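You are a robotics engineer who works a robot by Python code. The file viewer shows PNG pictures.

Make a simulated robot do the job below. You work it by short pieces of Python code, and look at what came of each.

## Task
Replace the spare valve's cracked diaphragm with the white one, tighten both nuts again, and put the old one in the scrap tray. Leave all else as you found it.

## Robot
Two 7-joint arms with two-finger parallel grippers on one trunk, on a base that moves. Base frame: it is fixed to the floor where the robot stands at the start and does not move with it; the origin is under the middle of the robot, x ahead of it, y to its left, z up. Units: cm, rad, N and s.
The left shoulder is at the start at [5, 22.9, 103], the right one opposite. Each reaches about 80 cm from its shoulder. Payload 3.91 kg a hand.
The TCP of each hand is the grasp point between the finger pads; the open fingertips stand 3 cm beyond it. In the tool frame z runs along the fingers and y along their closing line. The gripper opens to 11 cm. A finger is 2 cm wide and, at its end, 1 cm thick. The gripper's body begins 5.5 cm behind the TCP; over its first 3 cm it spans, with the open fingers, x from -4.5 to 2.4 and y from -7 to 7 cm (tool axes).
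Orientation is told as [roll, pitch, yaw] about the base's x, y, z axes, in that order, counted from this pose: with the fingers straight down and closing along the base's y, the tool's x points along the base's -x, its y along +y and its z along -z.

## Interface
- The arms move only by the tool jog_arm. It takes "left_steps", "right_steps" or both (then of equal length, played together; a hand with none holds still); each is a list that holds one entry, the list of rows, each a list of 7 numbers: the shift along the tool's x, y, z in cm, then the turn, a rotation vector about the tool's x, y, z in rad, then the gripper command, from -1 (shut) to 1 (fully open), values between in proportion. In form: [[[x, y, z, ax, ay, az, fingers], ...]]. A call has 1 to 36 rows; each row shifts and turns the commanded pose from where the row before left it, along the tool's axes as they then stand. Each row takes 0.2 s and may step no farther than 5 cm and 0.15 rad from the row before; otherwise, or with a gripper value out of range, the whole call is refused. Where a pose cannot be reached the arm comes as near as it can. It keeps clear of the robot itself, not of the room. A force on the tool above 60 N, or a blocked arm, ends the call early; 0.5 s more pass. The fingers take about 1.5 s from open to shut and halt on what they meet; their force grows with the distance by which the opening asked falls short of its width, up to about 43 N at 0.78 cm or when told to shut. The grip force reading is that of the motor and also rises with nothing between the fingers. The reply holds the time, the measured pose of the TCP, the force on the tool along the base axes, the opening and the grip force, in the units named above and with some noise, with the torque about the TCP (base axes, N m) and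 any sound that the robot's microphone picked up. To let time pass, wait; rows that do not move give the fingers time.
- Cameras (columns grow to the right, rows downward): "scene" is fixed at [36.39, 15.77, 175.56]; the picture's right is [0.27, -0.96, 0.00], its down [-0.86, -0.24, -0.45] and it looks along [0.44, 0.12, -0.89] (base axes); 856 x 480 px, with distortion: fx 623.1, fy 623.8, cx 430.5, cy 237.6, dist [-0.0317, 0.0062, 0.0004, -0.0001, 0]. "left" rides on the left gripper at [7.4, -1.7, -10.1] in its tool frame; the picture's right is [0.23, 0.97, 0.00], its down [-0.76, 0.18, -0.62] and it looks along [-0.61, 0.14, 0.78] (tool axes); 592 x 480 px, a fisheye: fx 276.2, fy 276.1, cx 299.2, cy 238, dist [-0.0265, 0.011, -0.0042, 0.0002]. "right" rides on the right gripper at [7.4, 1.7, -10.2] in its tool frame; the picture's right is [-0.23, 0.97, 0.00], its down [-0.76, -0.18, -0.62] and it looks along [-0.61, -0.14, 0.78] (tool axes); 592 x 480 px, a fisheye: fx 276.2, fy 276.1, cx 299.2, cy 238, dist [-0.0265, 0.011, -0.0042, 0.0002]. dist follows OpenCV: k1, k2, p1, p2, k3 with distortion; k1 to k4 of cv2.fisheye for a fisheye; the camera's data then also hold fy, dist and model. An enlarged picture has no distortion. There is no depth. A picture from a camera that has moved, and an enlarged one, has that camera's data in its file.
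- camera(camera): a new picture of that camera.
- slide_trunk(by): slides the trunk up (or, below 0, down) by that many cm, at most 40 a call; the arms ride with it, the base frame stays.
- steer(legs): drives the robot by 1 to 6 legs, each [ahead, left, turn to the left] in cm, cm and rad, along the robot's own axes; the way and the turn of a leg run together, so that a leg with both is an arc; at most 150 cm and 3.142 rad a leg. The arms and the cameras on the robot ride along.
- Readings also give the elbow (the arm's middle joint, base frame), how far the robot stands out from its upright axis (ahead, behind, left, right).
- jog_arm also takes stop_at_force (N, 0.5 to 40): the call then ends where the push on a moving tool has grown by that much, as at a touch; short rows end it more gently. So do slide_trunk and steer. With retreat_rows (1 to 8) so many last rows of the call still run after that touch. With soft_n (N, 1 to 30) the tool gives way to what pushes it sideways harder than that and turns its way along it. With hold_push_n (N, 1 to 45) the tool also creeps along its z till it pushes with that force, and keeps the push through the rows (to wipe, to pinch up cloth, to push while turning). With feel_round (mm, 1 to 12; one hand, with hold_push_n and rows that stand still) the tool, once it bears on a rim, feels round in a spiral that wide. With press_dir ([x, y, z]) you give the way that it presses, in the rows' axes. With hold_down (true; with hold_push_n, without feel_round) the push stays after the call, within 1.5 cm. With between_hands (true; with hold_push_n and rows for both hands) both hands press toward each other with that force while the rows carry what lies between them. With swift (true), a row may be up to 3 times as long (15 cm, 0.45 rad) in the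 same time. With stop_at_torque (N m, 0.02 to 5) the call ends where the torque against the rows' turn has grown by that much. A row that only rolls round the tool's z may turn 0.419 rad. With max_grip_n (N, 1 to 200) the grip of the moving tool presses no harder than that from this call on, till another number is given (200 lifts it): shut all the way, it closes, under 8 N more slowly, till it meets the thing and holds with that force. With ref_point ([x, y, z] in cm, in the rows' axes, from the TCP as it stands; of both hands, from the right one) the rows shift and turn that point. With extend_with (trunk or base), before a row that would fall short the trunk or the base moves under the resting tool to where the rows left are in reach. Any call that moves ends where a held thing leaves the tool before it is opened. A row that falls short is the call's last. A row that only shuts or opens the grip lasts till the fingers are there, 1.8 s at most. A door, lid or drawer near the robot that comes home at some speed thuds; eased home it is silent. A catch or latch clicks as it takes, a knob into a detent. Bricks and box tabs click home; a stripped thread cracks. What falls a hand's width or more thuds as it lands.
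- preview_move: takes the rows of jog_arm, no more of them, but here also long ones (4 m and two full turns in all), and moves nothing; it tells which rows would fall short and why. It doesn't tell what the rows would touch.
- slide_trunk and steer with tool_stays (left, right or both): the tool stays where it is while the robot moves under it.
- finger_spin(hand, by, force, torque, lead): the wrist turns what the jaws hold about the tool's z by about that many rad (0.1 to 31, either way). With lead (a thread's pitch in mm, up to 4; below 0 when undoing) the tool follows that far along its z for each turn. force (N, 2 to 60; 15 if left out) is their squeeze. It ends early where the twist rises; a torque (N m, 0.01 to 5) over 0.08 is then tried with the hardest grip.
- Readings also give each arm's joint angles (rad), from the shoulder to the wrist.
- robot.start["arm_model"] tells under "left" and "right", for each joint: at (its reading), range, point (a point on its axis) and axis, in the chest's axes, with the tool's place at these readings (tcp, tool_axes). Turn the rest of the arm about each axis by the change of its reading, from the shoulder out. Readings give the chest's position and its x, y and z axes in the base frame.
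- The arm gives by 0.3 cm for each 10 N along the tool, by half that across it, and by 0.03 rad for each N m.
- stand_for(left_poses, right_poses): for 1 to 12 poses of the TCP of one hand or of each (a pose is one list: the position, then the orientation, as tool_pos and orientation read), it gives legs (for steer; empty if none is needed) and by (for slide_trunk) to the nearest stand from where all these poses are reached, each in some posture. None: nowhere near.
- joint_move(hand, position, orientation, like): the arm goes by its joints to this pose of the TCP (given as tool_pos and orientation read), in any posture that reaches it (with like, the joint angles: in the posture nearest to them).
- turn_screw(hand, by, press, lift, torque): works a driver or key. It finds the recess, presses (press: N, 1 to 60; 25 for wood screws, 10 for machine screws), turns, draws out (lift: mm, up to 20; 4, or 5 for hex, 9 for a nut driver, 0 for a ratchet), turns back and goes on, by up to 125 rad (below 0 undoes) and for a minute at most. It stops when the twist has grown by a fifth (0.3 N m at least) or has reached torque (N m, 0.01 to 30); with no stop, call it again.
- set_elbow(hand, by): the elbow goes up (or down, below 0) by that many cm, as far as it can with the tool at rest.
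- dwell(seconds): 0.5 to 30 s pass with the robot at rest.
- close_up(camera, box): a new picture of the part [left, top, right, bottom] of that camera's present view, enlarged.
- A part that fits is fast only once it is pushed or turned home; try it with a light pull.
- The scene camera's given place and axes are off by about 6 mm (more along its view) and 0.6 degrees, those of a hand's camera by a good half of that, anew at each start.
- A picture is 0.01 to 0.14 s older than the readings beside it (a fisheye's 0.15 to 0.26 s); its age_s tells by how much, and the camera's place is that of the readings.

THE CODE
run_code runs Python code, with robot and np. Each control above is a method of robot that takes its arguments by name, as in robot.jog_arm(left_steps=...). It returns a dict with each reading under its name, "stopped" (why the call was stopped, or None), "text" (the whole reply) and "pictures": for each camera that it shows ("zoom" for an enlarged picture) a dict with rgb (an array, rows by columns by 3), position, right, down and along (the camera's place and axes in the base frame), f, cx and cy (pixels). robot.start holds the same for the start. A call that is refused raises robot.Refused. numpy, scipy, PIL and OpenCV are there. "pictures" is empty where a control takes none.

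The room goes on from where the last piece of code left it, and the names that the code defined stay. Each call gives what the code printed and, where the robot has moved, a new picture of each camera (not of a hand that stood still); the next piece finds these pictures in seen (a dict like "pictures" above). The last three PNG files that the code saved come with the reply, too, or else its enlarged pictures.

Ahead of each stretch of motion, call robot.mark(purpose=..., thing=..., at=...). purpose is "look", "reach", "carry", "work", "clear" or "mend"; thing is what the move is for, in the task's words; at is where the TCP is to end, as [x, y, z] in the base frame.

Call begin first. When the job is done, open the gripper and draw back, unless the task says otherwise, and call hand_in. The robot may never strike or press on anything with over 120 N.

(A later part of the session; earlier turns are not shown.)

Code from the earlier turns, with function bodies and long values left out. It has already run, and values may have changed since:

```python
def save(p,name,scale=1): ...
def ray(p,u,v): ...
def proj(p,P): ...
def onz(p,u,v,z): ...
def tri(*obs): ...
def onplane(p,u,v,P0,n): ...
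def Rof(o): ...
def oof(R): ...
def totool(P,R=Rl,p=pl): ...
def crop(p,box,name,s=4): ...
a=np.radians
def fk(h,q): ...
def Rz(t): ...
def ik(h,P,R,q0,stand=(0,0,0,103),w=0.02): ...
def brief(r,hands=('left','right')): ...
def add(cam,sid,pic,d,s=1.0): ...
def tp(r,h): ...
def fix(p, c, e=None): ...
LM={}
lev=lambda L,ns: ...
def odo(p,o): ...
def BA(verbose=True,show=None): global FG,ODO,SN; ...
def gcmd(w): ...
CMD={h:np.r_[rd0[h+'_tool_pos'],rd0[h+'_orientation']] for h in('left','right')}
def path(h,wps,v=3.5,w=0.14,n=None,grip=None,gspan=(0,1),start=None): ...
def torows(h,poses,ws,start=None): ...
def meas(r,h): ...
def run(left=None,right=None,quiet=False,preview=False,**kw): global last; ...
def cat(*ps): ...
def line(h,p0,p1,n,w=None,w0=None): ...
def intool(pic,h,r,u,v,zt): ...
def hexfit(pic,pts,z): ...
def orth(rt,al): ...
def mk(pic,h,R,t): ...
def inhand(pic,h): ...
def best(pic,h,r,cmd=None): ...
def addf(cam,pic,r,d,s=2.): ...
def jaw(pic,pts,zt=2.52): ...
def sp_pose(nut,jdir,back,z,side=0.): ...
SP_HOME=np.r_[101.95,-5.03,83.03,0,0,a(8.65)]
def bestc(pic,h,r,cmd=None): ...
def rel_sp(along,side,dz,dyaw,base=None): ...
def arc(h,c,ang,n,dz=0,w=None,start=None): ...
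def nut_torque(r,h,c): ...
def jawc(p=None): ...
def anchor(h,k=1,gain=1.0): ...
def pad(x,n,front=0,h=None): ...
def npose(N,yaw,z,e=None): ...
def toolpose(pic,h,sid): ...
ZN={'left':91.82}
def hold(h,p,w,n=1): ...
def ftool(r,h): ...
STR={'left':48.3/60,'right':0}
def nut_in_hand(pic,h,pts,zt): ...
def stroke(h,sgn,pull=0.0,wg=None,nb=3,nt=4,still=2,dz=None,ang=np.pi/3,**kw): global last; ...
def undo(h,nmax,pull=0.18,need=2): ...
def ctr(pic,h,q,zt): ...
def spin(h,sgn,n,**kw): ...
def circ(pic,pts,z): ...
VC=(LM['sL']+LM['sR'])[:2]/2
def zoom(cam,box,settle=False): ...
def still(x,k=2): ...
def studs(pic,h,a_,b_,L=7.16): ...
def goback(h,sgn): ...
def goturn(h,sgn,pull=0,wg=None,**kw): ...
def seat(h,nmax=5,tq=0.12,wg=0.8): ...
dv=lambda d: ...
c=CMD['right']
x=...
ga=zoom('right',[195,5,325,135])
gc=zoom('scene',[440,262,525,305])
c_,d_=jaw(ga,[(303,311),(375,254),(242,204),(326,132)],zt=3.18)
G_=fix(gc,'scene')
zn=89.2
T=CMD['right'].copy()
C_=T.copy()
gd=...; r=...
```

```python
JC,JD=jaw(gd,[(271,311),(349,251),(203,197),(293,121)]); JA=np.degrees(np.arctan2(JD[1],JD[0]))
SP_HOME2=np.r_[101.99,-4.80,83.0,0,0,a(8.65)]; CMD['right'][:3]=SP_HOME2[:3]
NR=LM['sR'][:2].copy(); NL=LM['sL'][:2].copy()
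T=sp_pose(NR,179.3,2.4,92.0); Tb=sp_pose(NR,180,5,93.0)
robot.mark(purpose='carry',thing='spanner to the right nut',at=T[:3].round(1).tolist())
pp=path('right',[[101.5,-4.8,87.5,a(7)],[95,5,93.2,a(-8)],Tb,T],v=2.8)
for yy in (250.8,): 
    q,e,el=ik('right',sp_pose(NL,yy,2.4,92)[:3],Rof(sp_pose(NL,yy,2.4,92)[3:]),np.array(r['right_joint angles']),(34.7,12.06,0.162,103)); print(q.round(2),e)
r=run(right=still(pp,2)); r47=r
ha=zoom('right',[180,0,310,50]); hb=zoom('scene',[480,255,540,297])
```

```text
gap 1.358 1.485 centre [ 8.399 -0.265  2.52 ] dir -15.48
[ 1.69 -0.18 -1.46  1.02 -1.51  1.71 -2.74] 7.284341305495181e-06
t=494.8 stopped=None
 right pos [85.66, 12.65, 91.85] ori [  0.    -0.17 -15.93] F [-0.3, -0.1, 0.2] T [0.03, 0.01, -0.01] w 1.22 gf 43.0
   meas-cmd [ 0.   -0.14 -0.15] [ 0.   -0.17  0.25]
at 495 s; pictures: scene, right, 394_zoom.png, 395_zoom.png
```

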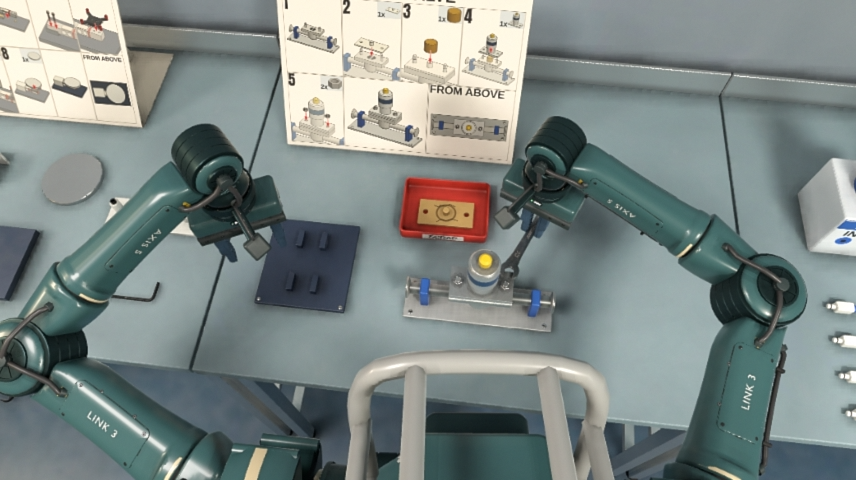

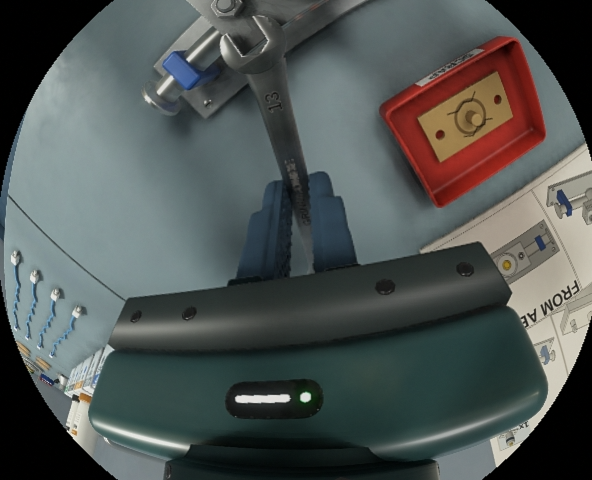

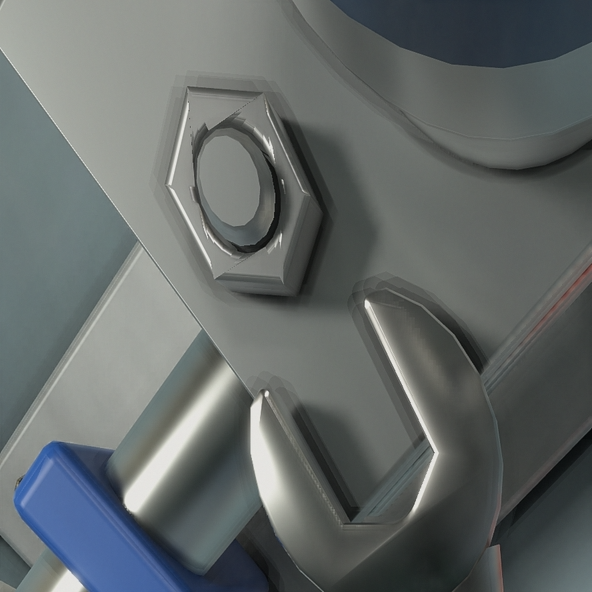

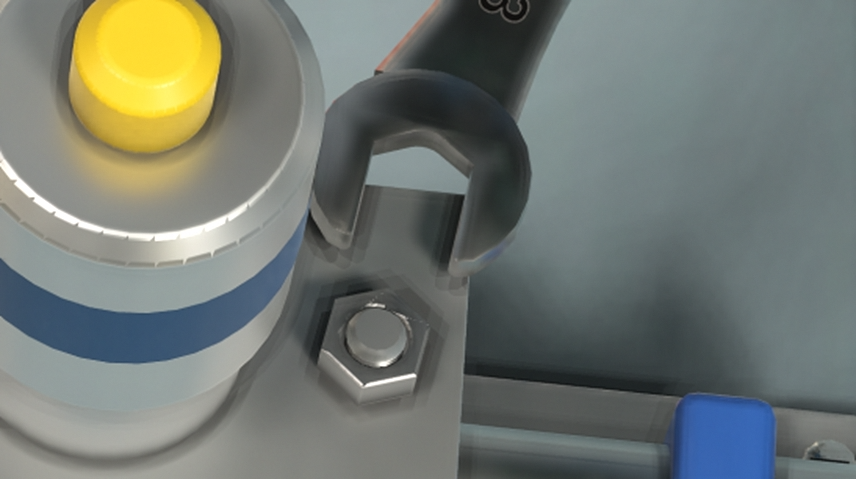

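```python
def engage(pic,jpts,npts,zT,zgoal):
    global JC,JD,JA
    JC,JD=jaw(pic,jpts); JA=np.degrees(np.arctan2(JD[1],JD[0]))
    x=hexfit(inhand(pic,'right'),npts,zT-89.23)
    al=(x[:2]-JC[:2])@JD[:2]; sd=-(x[:2]-JC[:2])@[-JD[1],JD[0]]; da=-((np.degrees(x[2])-JA+30)%60-30)
    print('along',al,'side',sd,'dyaw',da)
    A_=rel_sp(0.4,sd,zgoal-zT,a(da*0.7)); B_=rel_sp(al,sd,zgoal-zT,a(da*0.7))
    return cat(line('right',CMD['right'],A_,2),line('right',A_,B_,8))
anchor('right',1,0.6)
x=engage(ha,[(344,524),(436,453),(266,390),(367,300)],[(188,87),(262,93),(306,193),(281,279),(215,278),(167,184)],91.9,91.78)
robot.mark(purpose='work',thing='tighten the right nut',at=x[0][-1][:3].round(1).tolist())
r=run(right=x,stop_at_force=5); r48=r
def tighten(c,steps,limit,fstop=25):
    global r
    tot=0
    for st_ in steps:
        r=run(right=still(arc('right',c,-a(st_),max(2,int(st_/2))),2),quiet=True,stop_at_force=fstop); tot+=st_
        e=meas(r,'right')-CMD['right']; tq=nut_torque(r,'right',c)
        print(tot,r['stopped'] and r['stopped'][:40],'F',r['right_force'],'T',r['right_torque'],'nut torque %.2f'%tq,'w',r['right_grip_width'],e[:3].round(2),np.degrees(e[5]).round(1),[l for l in r['text'].split('\n') if 'sound' in l or 'heard' in l])
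        if r['stopped'] or tq>limit: break
    return r
if not r['stopped']:
    cR=jawc()[:2]
    r=tighten(cR,[6,5,5],0.9)
hc=zoom('right',[190,0,320,70]); hd=zoom('scene',[480,255,540,297])
```

```text
gap 1.355 1.432 centre [ 8.395 -0.245  2.52 ] dir -15.75
nut [10.643 -0.871] corner dir 45.8 R 0.723 rms 0.008
along 2.3338174066789144 side -0.0074750921062229575 dyaw -1.5227344051774239
t=497.3 stopped=None
 right pos [83.31, 12.79, 91.85] ori [  0.    -0.29 -17.02] F [2.2, 0.4, -0.6] T [0.02, -0.02, -0.1] w 1.22 gf 42.9
   meas-cmd [0.02 0.22 0.06] [ 0.   -0.18  0.08]
6 None F [2.6, -0.1, -2.7] T [-0.02, -0.26, 0.02] nut torque 0.09 w 1.22 [0.05 0.07 0.04] 0.0 []
11 None F [2.7, 0.3, -2.8] T [0.03, -0.23, 0.13] nut torque 0.25 w 1.22 [0.06 0.14 0.05] 0.4 []
16 None F [4.8, 1.3, -2.6] T [0.05, -0.24, 0.14] nut torque 0.44 w 1.22 [0.04 0.08 0.04] 0.4 []
at 501 s; pictures: scene, right, 401_zoom.png, 402_zoom.png
```

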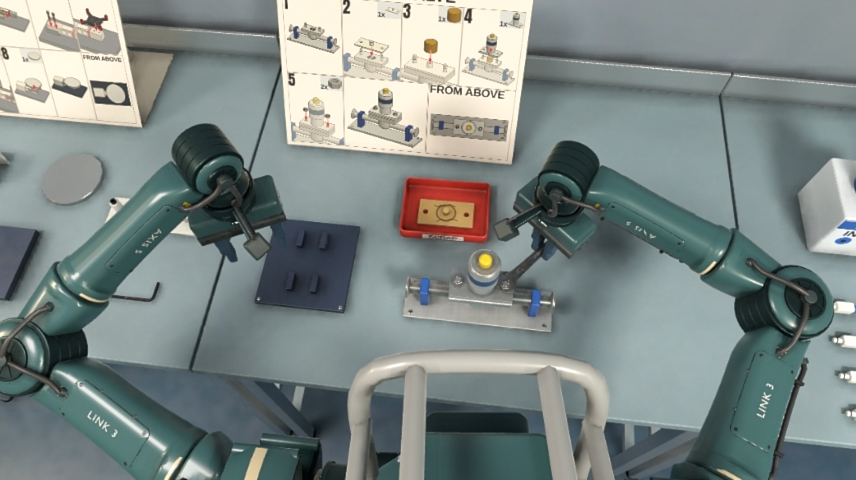

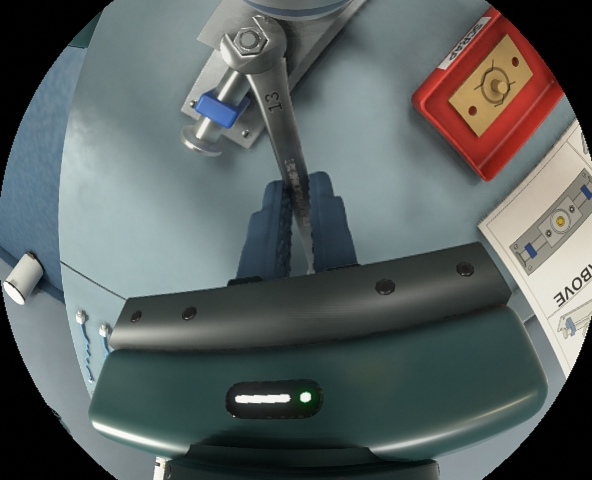

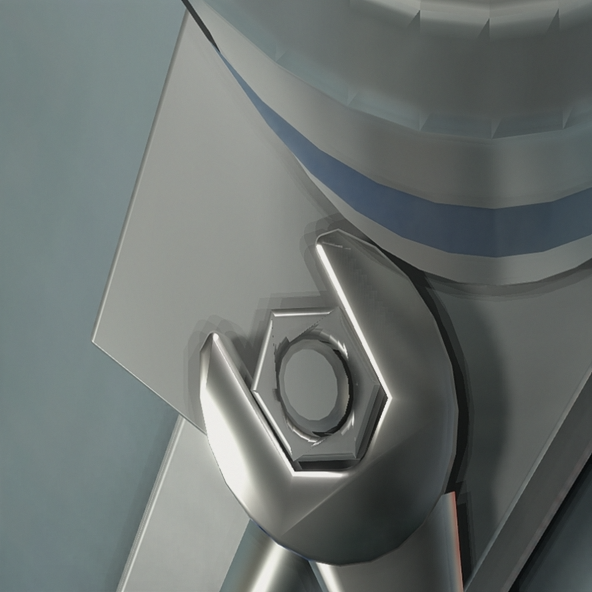

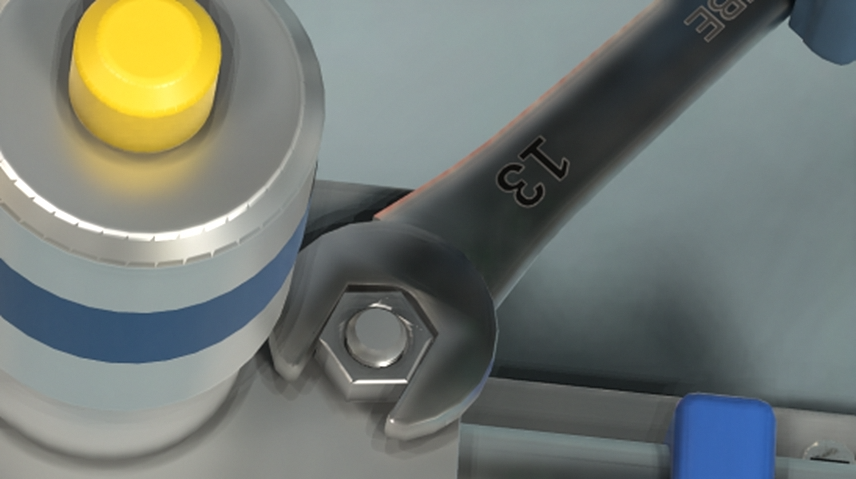

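```python
r=run(right=arc('right',cR,-a(5),2,dz=-0.05),quiet=True,stop_at_force=25)
r=tighten(cR,[10,15,15],1.3)
hc=zoom('right',[190,0,320,70]); hd=zoom('scene',[480,255,540,297])
```

```text
10 None F [6.1, 1.5, -1.6] T [-0.03, -0.22, 0.23] nut torque 0.68 w 1.22 [0.13 0.17 0.01] 0.7 []
25 None F [7.9, -0.7, 0.3] T [0.06, -0.19, 0.45] nut torque 0.99 w 1.23 [0.2  0.12 0.12] 0.8 []
40 None F [7.6, -3.3, -0.2] T [0.01, -0.17, 0.63] nut torque 1.17 w 1.23 [0.23 0.13 0.19] 1.0 []
at 507 s; pictures: scene, right, 408_zoom.png, 409_zoom.png
```

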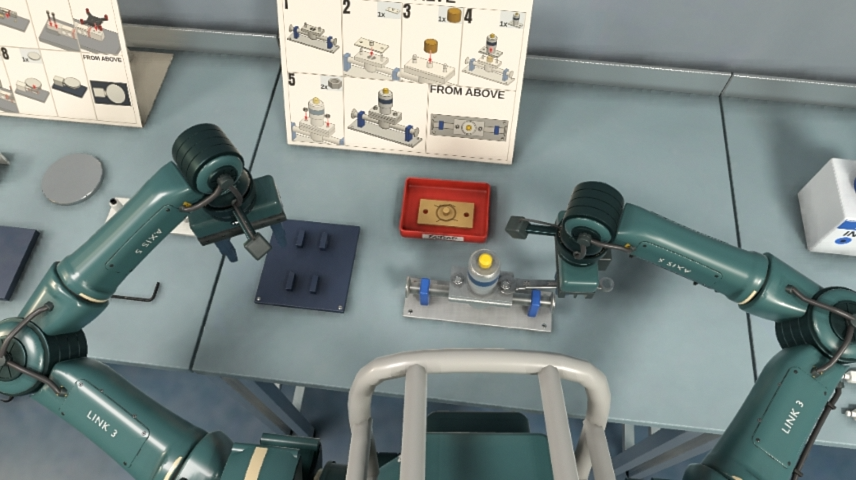

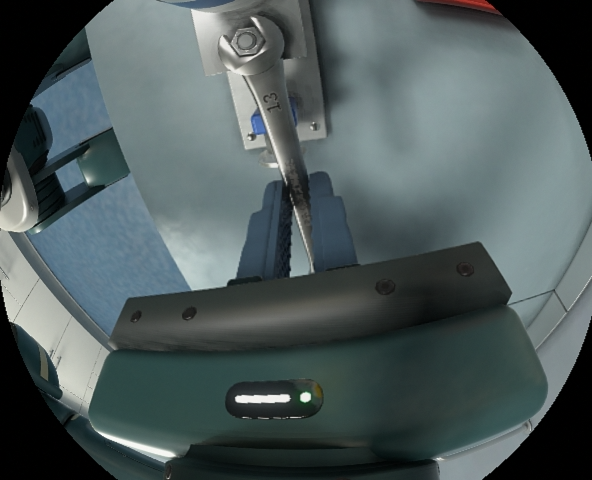

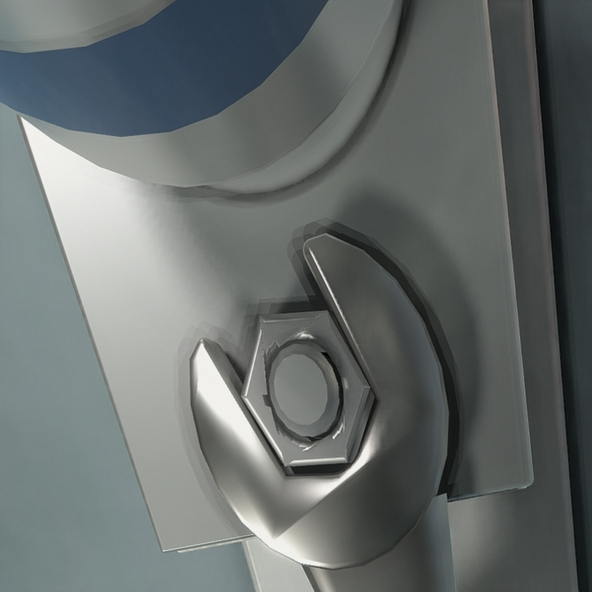

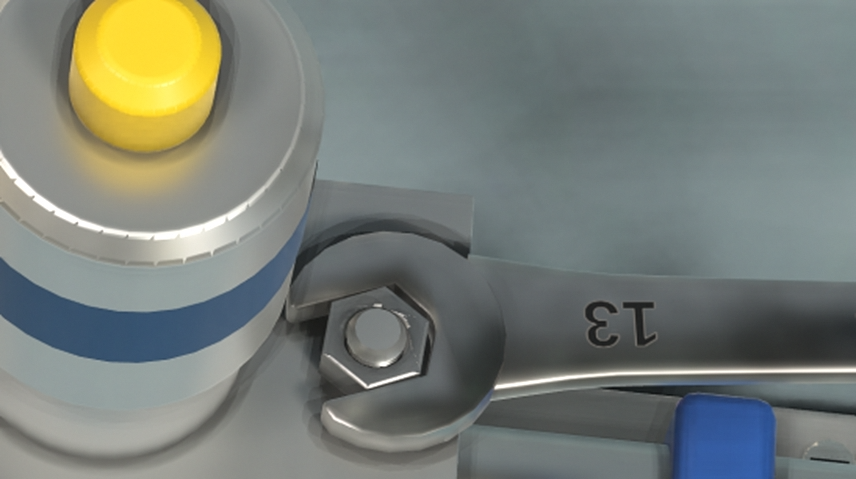

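```python
def tighten(c,steps,limit,prev=0,fstop=25):
    global r
    tot=0
    for st_ in steps:
        r=run(right=still(arc('right',c,-a(st_),max(2,int(st_/3)),dz=-0.0002*st_),2),quiet=True,stop_at_force=fstop); tot+=st_
        e=meas(r,'right')-CMD['right']; tq=nut_torque(r,'right',c)
        extra=[k for k in r if k not in r47 and 'mean' not in k]
        print(tot,r['stopped'] and r['stopped'][:40],'F',r['right_force'],'T',r['right_torque'],'nut torque %.2f'%tq,'w',r['right_grip_width'],e[:3].round(2),np.degrees(e[5]).round(1),{k:r[k] for k in extra})
        if r['stopped'] or tq>limit or tq<prev+0.03: break
        prev=tq
    return r
r=tighten(cR,[14,14,14,14],2.05,prev=1.17)
hc=zoom('right',[190,0,320,70]); hd=zoom('scene',[480,255,540,297])
```

```text
14 None F [9.2, -3.5, -2.3] T [0.08, -0.09, 0.67] nut torque 1.44 w 1.24 [ 0.37 -0.05  0.11] 1.3 {}
28 None F [11.4, -7.7, 1.2] T [-0.16, -0.23, 0.84] nut torque 1.91 w 1.28 [ 0.34 -0.07  0.05] 1.5 {}
42 None F [11.8, -11.3, 0.7] T [-0.23, -0.25, 0.89] nut torque 2.19 w 1.27 [ 0.44 -0.2   0.14] 1.5 {}
at 511 s; pictures: scene, right, 414_zoom.png, 415_zoom.png
```

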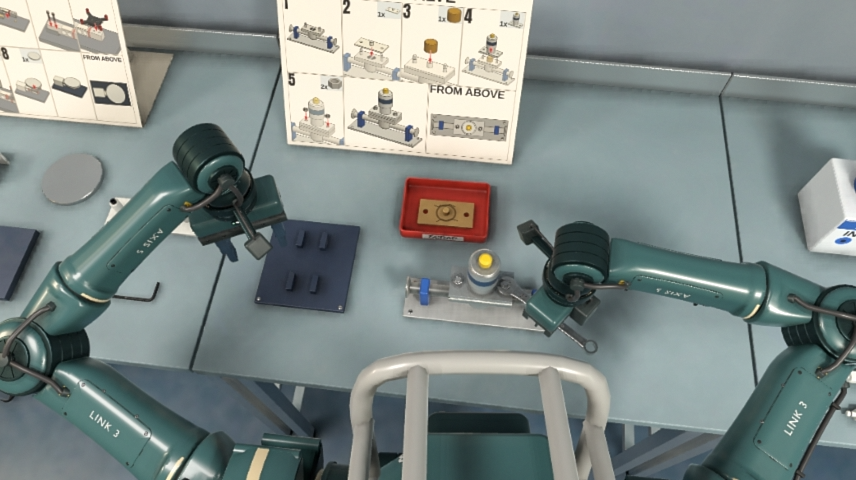

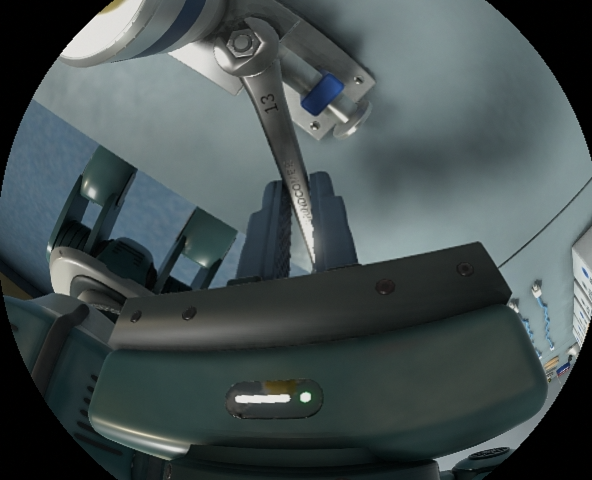

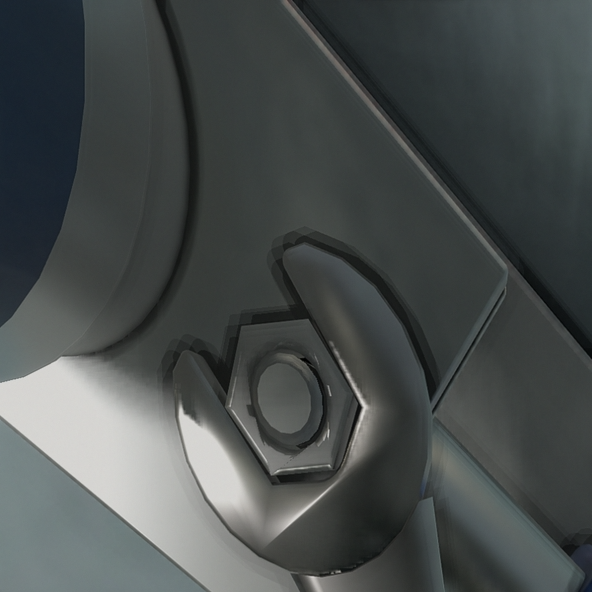

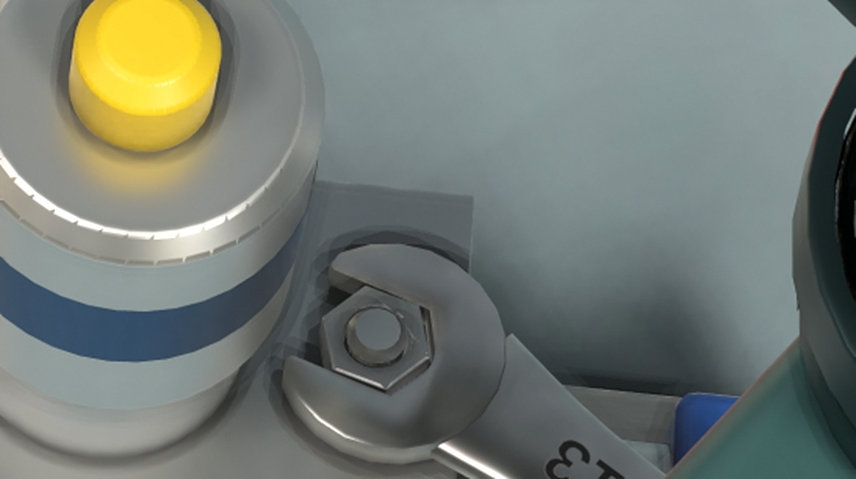

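```python
robot.mark(purpose='clear',thing='spanner off the right nut',at=rel_sp(-2.5,0,0,0)[:3].round(1).tolist())
r=run(right=still(arc('right',cR,a(7),3),2)); print('nut torque',nut_torque(r,'right',cR))
hc=zoom('right',[190,0,320,70])
```

```text
t=512.5 stopped=None
 right pos [72.05, 7.05, 91.91] ori [  -0.17   -0.8  -113.16] F [-3.1, -5.7, -0.3] T [-0.13, 0.03, -0.01] w 1.25 gf 42.6
   meas-cmd [-0.08  0.06  0.18] [-0.17 -0.7  -0.06]
nut torque -0.07122757043651279
at 513 s; pictures: scene, right, 418_zoom.png
```

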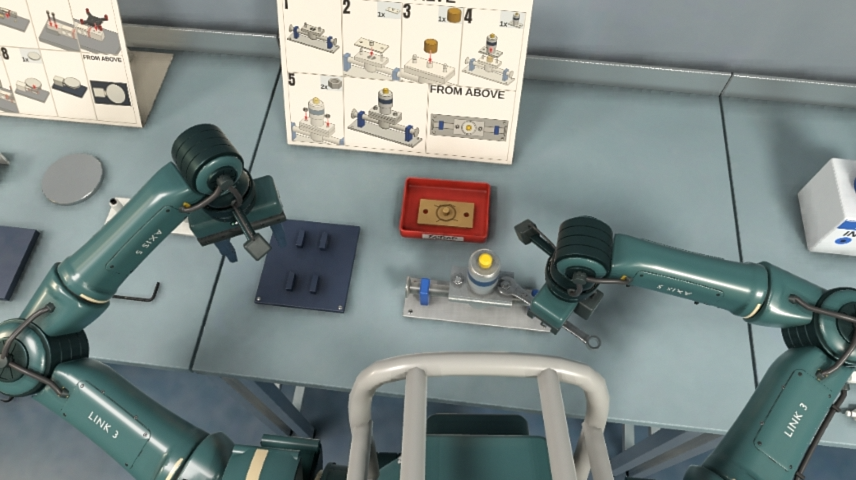

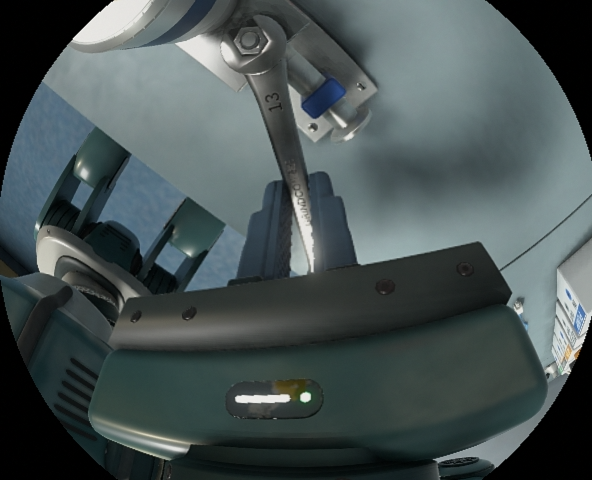

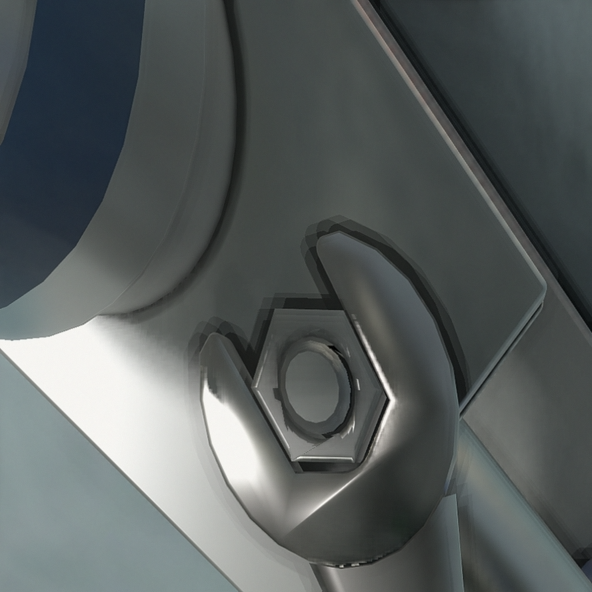

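```python
r=run(right=line('right',CMD['right'],rel_sp(-1.8,0,0.05,0),5),stop_at_force=14)
if not r['stopped']:
    anchor('right',1,0.6)
    T=sp_pose(NL,250.8,2.4,91.95)
    wps=[sp_pose([75.6,12.0],92,0,92.8),sp_pose([78.6,13.4],130,0,93.2),sp_pose([80.0,18.6],180,0,93.2),sp_pose([78.4,23.6],222,0,93.2),sp_pose([75.6,25.0],246,0,92.6),T]
    pp=path('right',wps,v=2.6,w=0.14)
    print(len(pp[0]),[np.linalg.norm(jawc(p)[:2]-VC).round(1) for p in pp[0]]); run(right=pp,preview=True)
    robot.mark(purpose='carry',thing='spanner to the left nut',at=T[:3].round(1).tolist())
    r=run(right=still(pp,2)); r49=r
    ia=zoom('right',[180,0,310,50]); ib=zoom('scene',[440,262,525,305])
```

```text
t=513.9 stopped=None
 right pos [71.92, 5.36, 91.88] ori [  -0.29   -0.34 -112.93] F [0.3, 0.3, -0.3] T [-0.03, 0.0, 0.03] w 1.25 gf 43.2
   meas-cmd [0.02 0.15 0.1 ] [-0.29 -0.24  0.16]
23 [np.float64(5.9), np.float64(6.5), np.float64(6.4), np.float64(6.3), np.float64(6.3), np.float64(6.4), np.float64(6.4), np.float64(6.3), np.float64(6.0), np.float64(5.8), np.float64(5.7), np.float64(5.6), np.float64(5.4), np.float64(5.2), np.float64(5.2), np.float64(5.4), np.float64(5.8), np.float64(6.3), np.float64(6.6), np.float64(6.9), np.float64(6.9), np.float64(6.3), np.float64(5.8)]
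every row is in reach
t=519.0 stopped=None
 right pos [79.41, 31.36, 92.09] ori [ 0.06 -0.06 55.  ] F [0.1, -0.5, -1.5] T [0.01, -0.02, -0.02] w 1.25 gf 43.1
   meas-cmd [-0.05  0.09  0.14] [ 0.06 -0.06 -0.04]
at 519 s; pictures: scene, right, 423_zoom.png, 424_zoom.png
```

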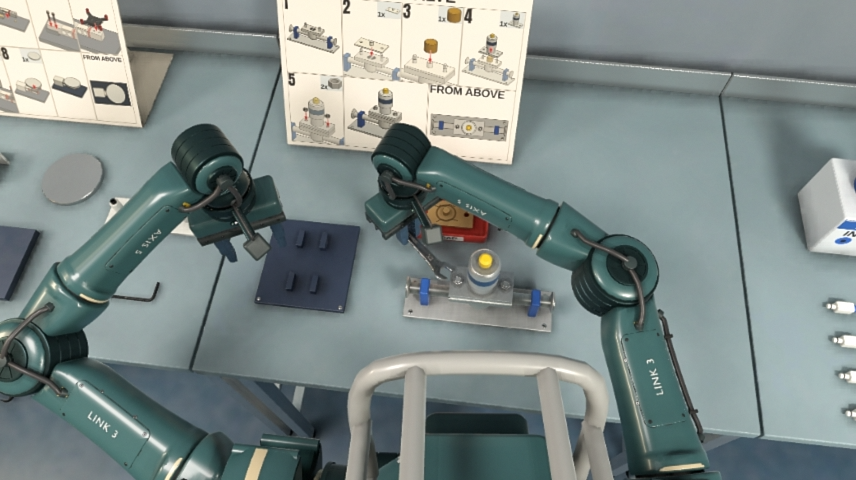

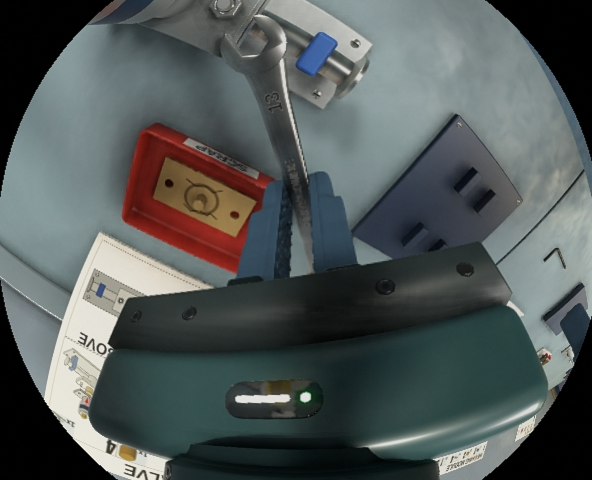

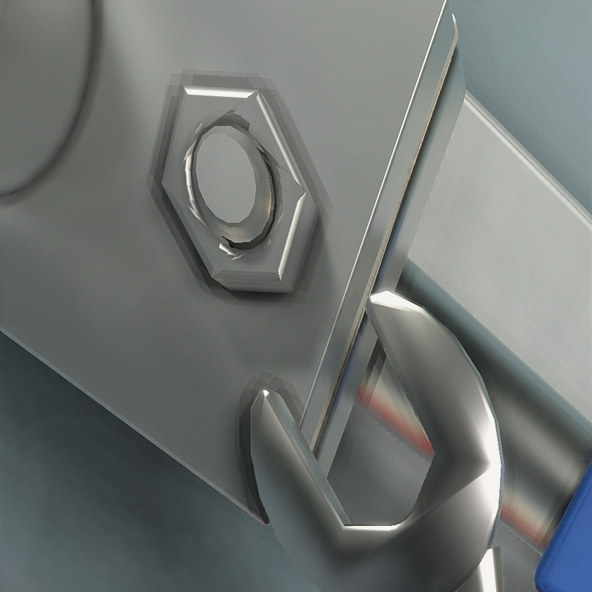

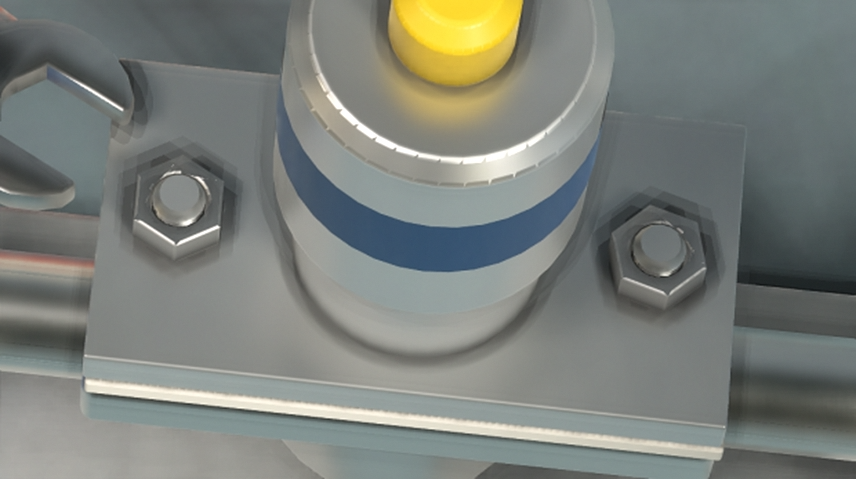

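```python
anchor('right',1,0.6)
x=engage(ia,[(344,526),(436,455),(265,391),(368,301)],[(183,86),(258,91),(303,194),(279,279),(212,278),(162,184)],92.03,91.8)
robot.mark(purpose='work',thing='tighten the left nut',at=x[0][-1][:3].round(1).tolist())
r=run(right=x,stop_at_force=6); r50=r
if not r['stopped']:
    cL=jawc()[:2]-0.04*(Rof(CMD['right'][3:])@JD)[:2]
    r=tighten(cL,[25,40],2.0)
ic=zoom('right',[190,0,320,70]); id_=zoom('scene',[430,255,490,297])
```

```text
gap 1.357 1.453 centre [ 8.378 -0.25   2.52 ] dir -15.52
nut [10.687 -0.933] corner dir 45.4 R 0.738 rms 0.008
along 2.4079317858546037 side 0.04023043448904459 dyaw -0.971805786867499
t=521.3 stopped=None
 right pos [78.86, 29.15, 91.86] ori [ 0.23 -0.06 54.2 ] F [-0.6, 0.7, 0.5] T [0.05, -0.03, -0.09] w 1.25 gf 43.1
   meas-cmd [0.11 0.17 0.06] [ 0.19 -0.02 -0.14]
25 None F [3.4, 2.6, 0.4] T [0.02, -0.01, 0.14] nut torque 0.18 w 1.25 [0.05 0.03 0.04] 0.3 {}
65 None F [5.4, 5.8, -0.3] T [0.23, -0.23, 0.46] nut torque 1.01 w 1.26 [0.17 0.22 0.04] 0.9 {}
at 527 s; pictures: scene, right, 429_zoom.png, 430_zoom.png
```

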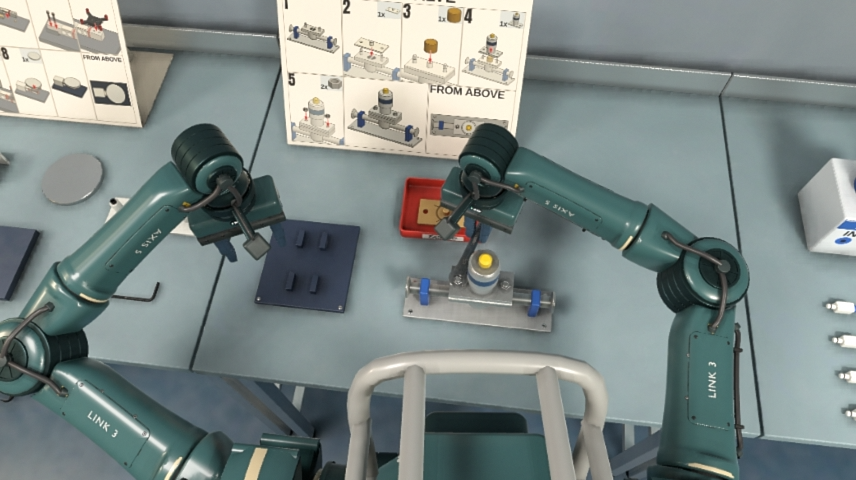

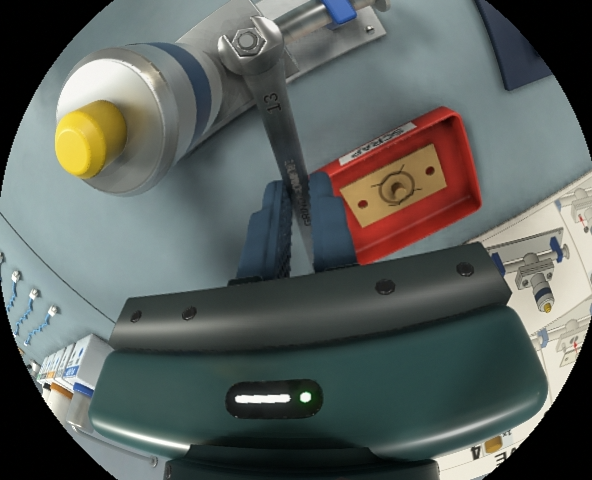

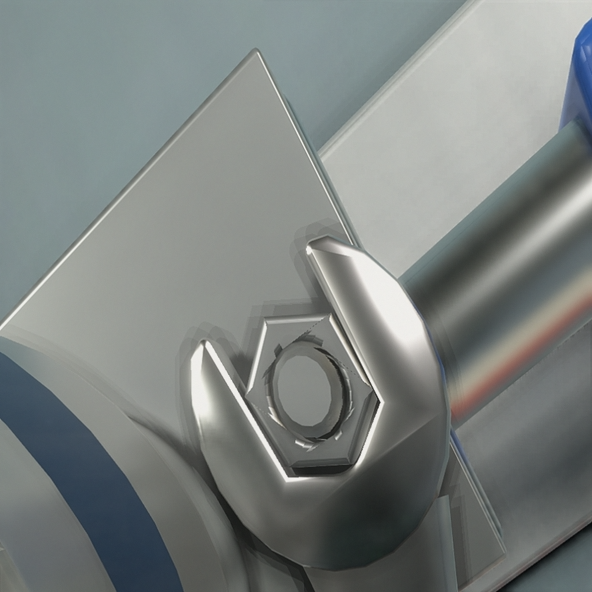

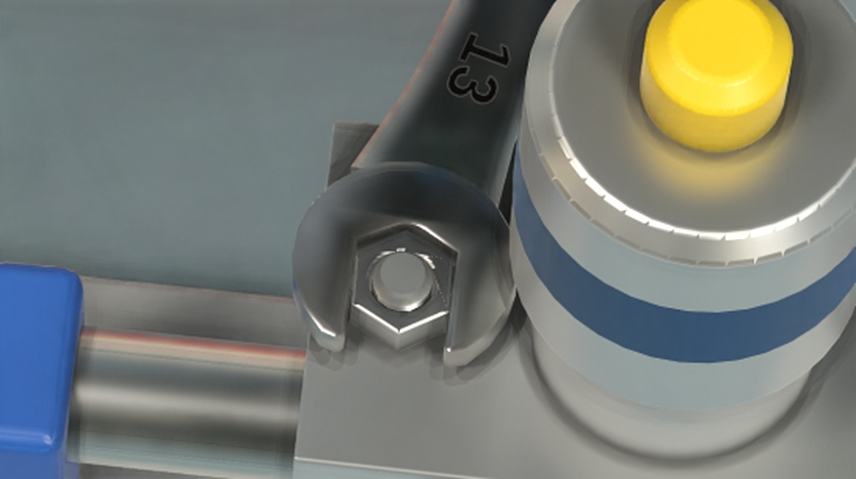

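```python
x1_=arc('right',cL,a(5),2); x2_=line('right',x1_[0][-1],rel_sp(-2.3,0,0.05,0,base=x1_[0][-1]),5)
robot.mark(purpose='work',thing='spanner to the next flat of the left nut',at=arc('right',cL,a(60),1,start=x2_[0][-1])[0][-1][:3].round(1).tolist())
r=run(right=cat(x1_,x2_),stop_at_force=16)
if not r['stopped']:
    r=run(right=still(arc('right',cL,a(60),9),2)); r51=r
    ia=zoom('right',[180,0,310,50])
```

```text
t=528.6 stopped=None
 right pos [84.58, 21.9, 91.9] ori [-0.06 -0.17 -5.67] F [-0.1, -0.3, -0.9] T [0.02, -0.01, 0.01] w 1.25 gf 43.2
   meas-cmd [-0.09  0.02  0.06] [-0.09 -0.14 -0.01]
t=530.9 stopped=None
 right pos [79.51, 31.11, 91.82] ori [-0.34 -0.23 54.2 ] F [0.8, 0.6, -0.8] T [0.01, 0.03, 0.01] w 1.25 gf 43.1
   meas-cmd [-0.03 -0.03 -0.02] [-0.38 -0.19 -0.14]
at 531 s; pictures: scene, right, 434_zoom.png
```

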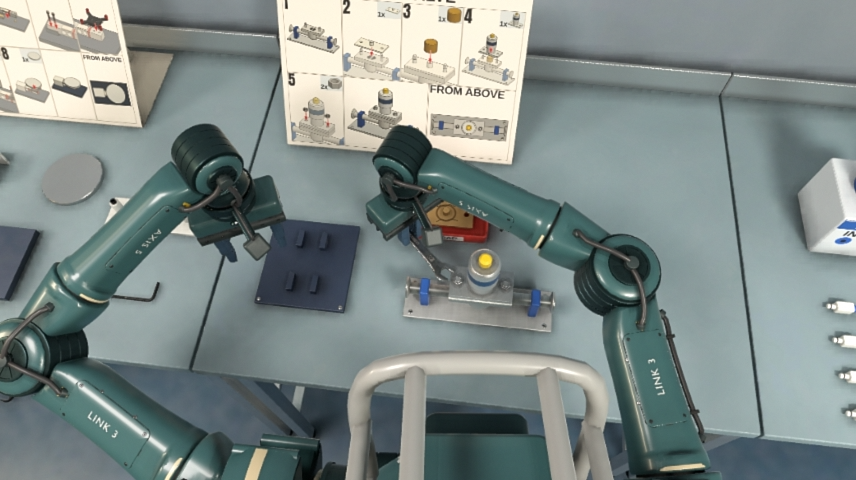

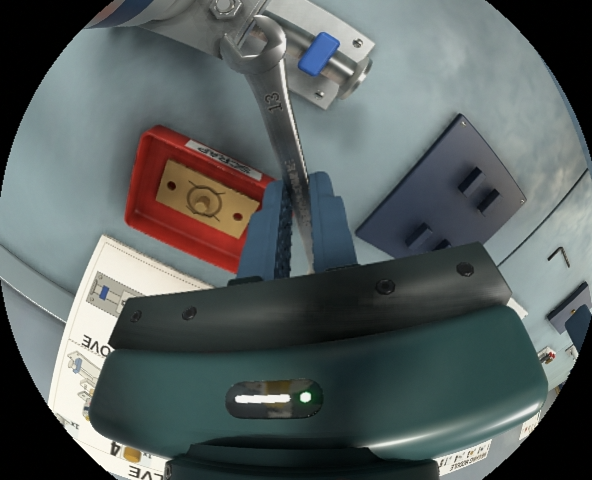

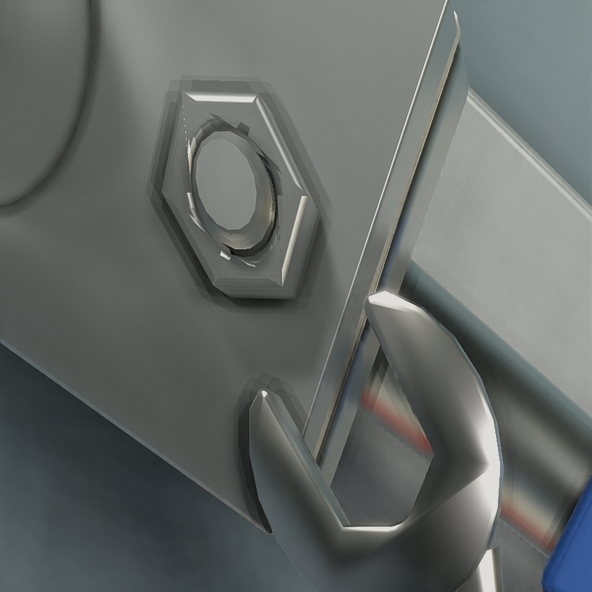

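```python
x=engage(ia,[(343,527),(435,456),(264,392),(367,302)],[(181,92),(257,95),(305,197),(282,285),(214,287),(162,192)],91.84,91.8)
robot.mark(purpose='work',thing='tighten the left nut',at=x[0][-1][:3].round(1).tolist())
r=run(right=x,stop_at_force=6)
if not r['stopped']:
    cL=jawc()[:2]-0.04*(Rof(CMD['right'][3:])@JD)[:2]
    r=tighten(cL,[32,16,8,7],2.05,prev=1.0)
ic=zoom('right',[190,0,320,70]); id_=zoom('scene',[430,255,490,297])
```

```text
gap 1.358 1.454 centre [ 8.372 -0.264  2.52 ] dir -15.47
nut [10.599 -0.907] corner dir 43.9 R 0.742 rms 0.008
along 2.317440146025074 side 0.02530053750819846 dyaw 0.5885793835353965
t=533.4 stopped=None
 right pos [78.76, 29.18, 91.73] ori [ 0.17 -0.23 54.72] F [2.2, 3.3, -2.1] T [0.14, -0.1, 0.01] w 1.25 gf 43.1
   meas-cmd [ 0.05  0.19 -0.07] [ 0.14 -0.19 -0.04]
32 None F [1.4, 11.4, -1.6] T [0.18, 0.07, 0.81] nut torque 1.61 w 1.25 [-0.11  0.42  0.04] 1.8 {}
48 None F [5.5, 14.0, 0.1] T [0.37, -0.19, 0.89] nut torque 1.93 w 1.28 [-0.12  0.48  0.02] 1.8 {}
56 None F [6.1, 15.1, -0.5] T [0.42, -0.2, 0.83] nut torque 2.04 w 1.29 [-0.02  0.66  0.06] 1.9 {}
63 None F [7.4, 16.9, -1.0] T [0.43, -0.19, 0.8] nut torque 2.25 w 1.3 [0.1  0.54 0.12] 1.8 {}
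at 540 s; pictures: scene, right, 441_zoom.png, 442_zoom.png
```

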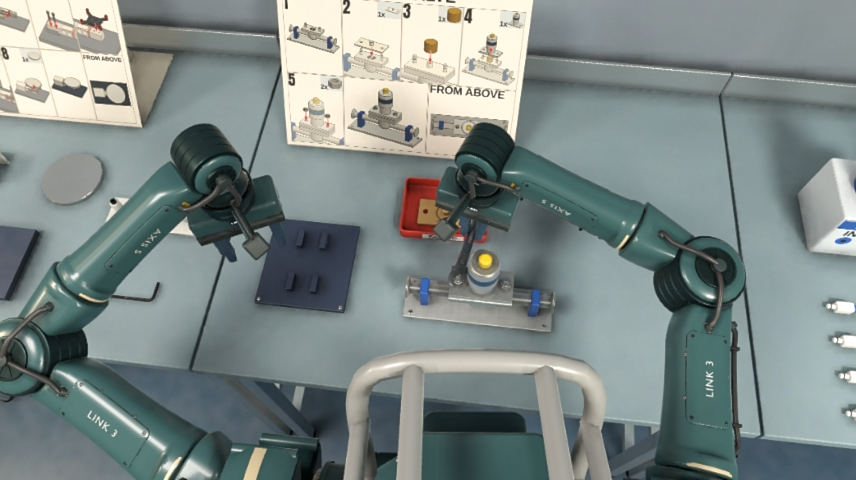

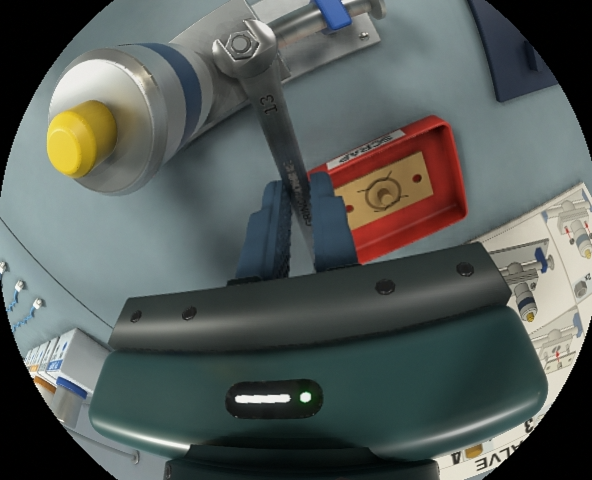

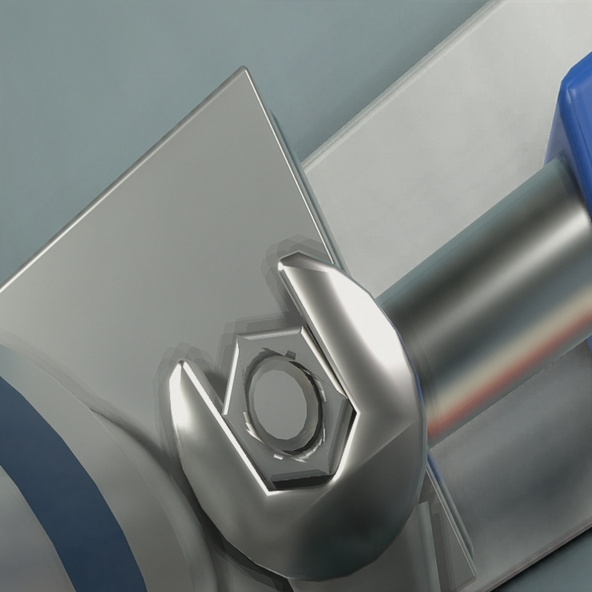

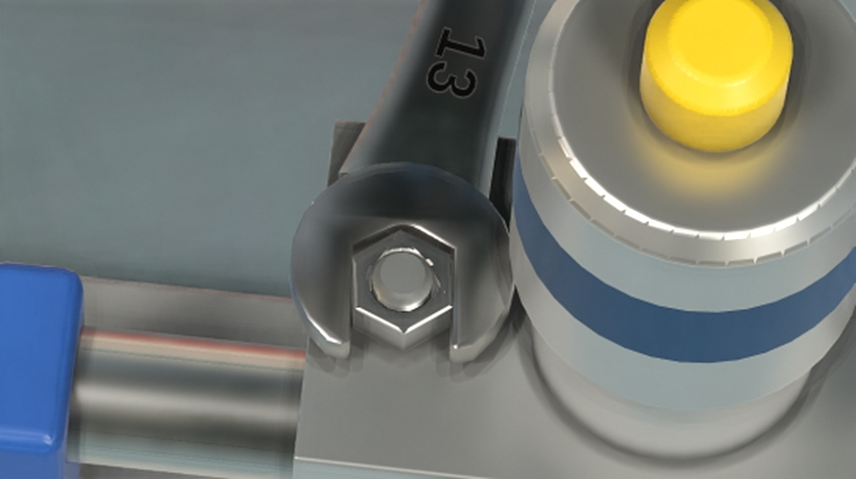

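```python
robot.mark(purpose='clear',thing='spanner off the left nut',at=rel_sp(-2.3,0,0,0)[:3].round(1).tolist())
r=run(right=arc('right',cL,a(8.5),3)); tq=nut_torque(r,'right',cL); print('nut torque',tq)
if abs(tq)<0.35:
    r=run(right=line('right',CMD['right'],rel_sp(-2.0,0,0.05,0),5),stop_at_force=14)
    if not r['stopped']:
        anchor('right',1,0.6)
        hp=SP_HOME.copy(); hp[2]=83.55
        robot.mark(purpose='carry',thing='spanner back to its place',at=SP_HOME[:3].round(1).tolist())
        r=run(right=path('right',[rel_sp(-3.5,-1,1.5,0),[96,5,92,a(8)],hp+[-0.3,0.3,2.6,0,0,0],hp],v=3.0))
        anchor('right',1,0.5)
        r=run(right=line('right',CMD['right'],np.r_[SP_HOME[:2],82.6,0,0,SP_HOME[5]],9),stop_at_force=3)
ja=zoom('scene',[440,245,525,312])
```

```text
t=540.8 stopped=None
 right pos [82.44, 22.29, 91.83] ori [ 0.06 -0.11 -0.06] F [4.0, 0.3, -0.2] T [0.05, -0.07, -0.09] w 1.22 gf 42.6
   meas-cmd [-0.   -0.04  0.04] [ 0.02 -0.08 -0.31]
nut torque -0.07488920219520293
t=542.2 stopped=None
 right pos [84.43, 22.77, 91.98] ori [-0.11  0.11  0.23] F [0.2, -0.1, -0.9] T [-0.01, 0.04, -0.01] w 1.22 gf 42.4
   meas-cmd [ 0.06 -0.1   0.14] [-0.15  0.15 -0.02]
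t=545.8 stopped=None
 right pos [101.89, -4.96, 83.43] ori [0.06 0.   8.54] F [0.0, 0.1, -1.0] T [0.02, -0.06, -0.05] w 1.22 gf 43.1
   meas-cmd [-0.06  0.07 -0.12] [ 0.06  0.   -0.11]
t=547.9 stopped=stopped in row 8 (right hand): the force on the tool changed by as much as was asked; the commanded pose now lies on the row's line, as far along as the tool got
 right pos [101.92, -4.98, 83.02] ori [0.23 0.17 8.59] F [0.6, -0.2, -1.3] T [0.03, 0.06, 0.02] w 1.22 gf 42.9
   meas-cmd [0. 0. 0.] [0. 0. 0.]
at 548 s; pictures: scene, right, 448_zoom.png
```

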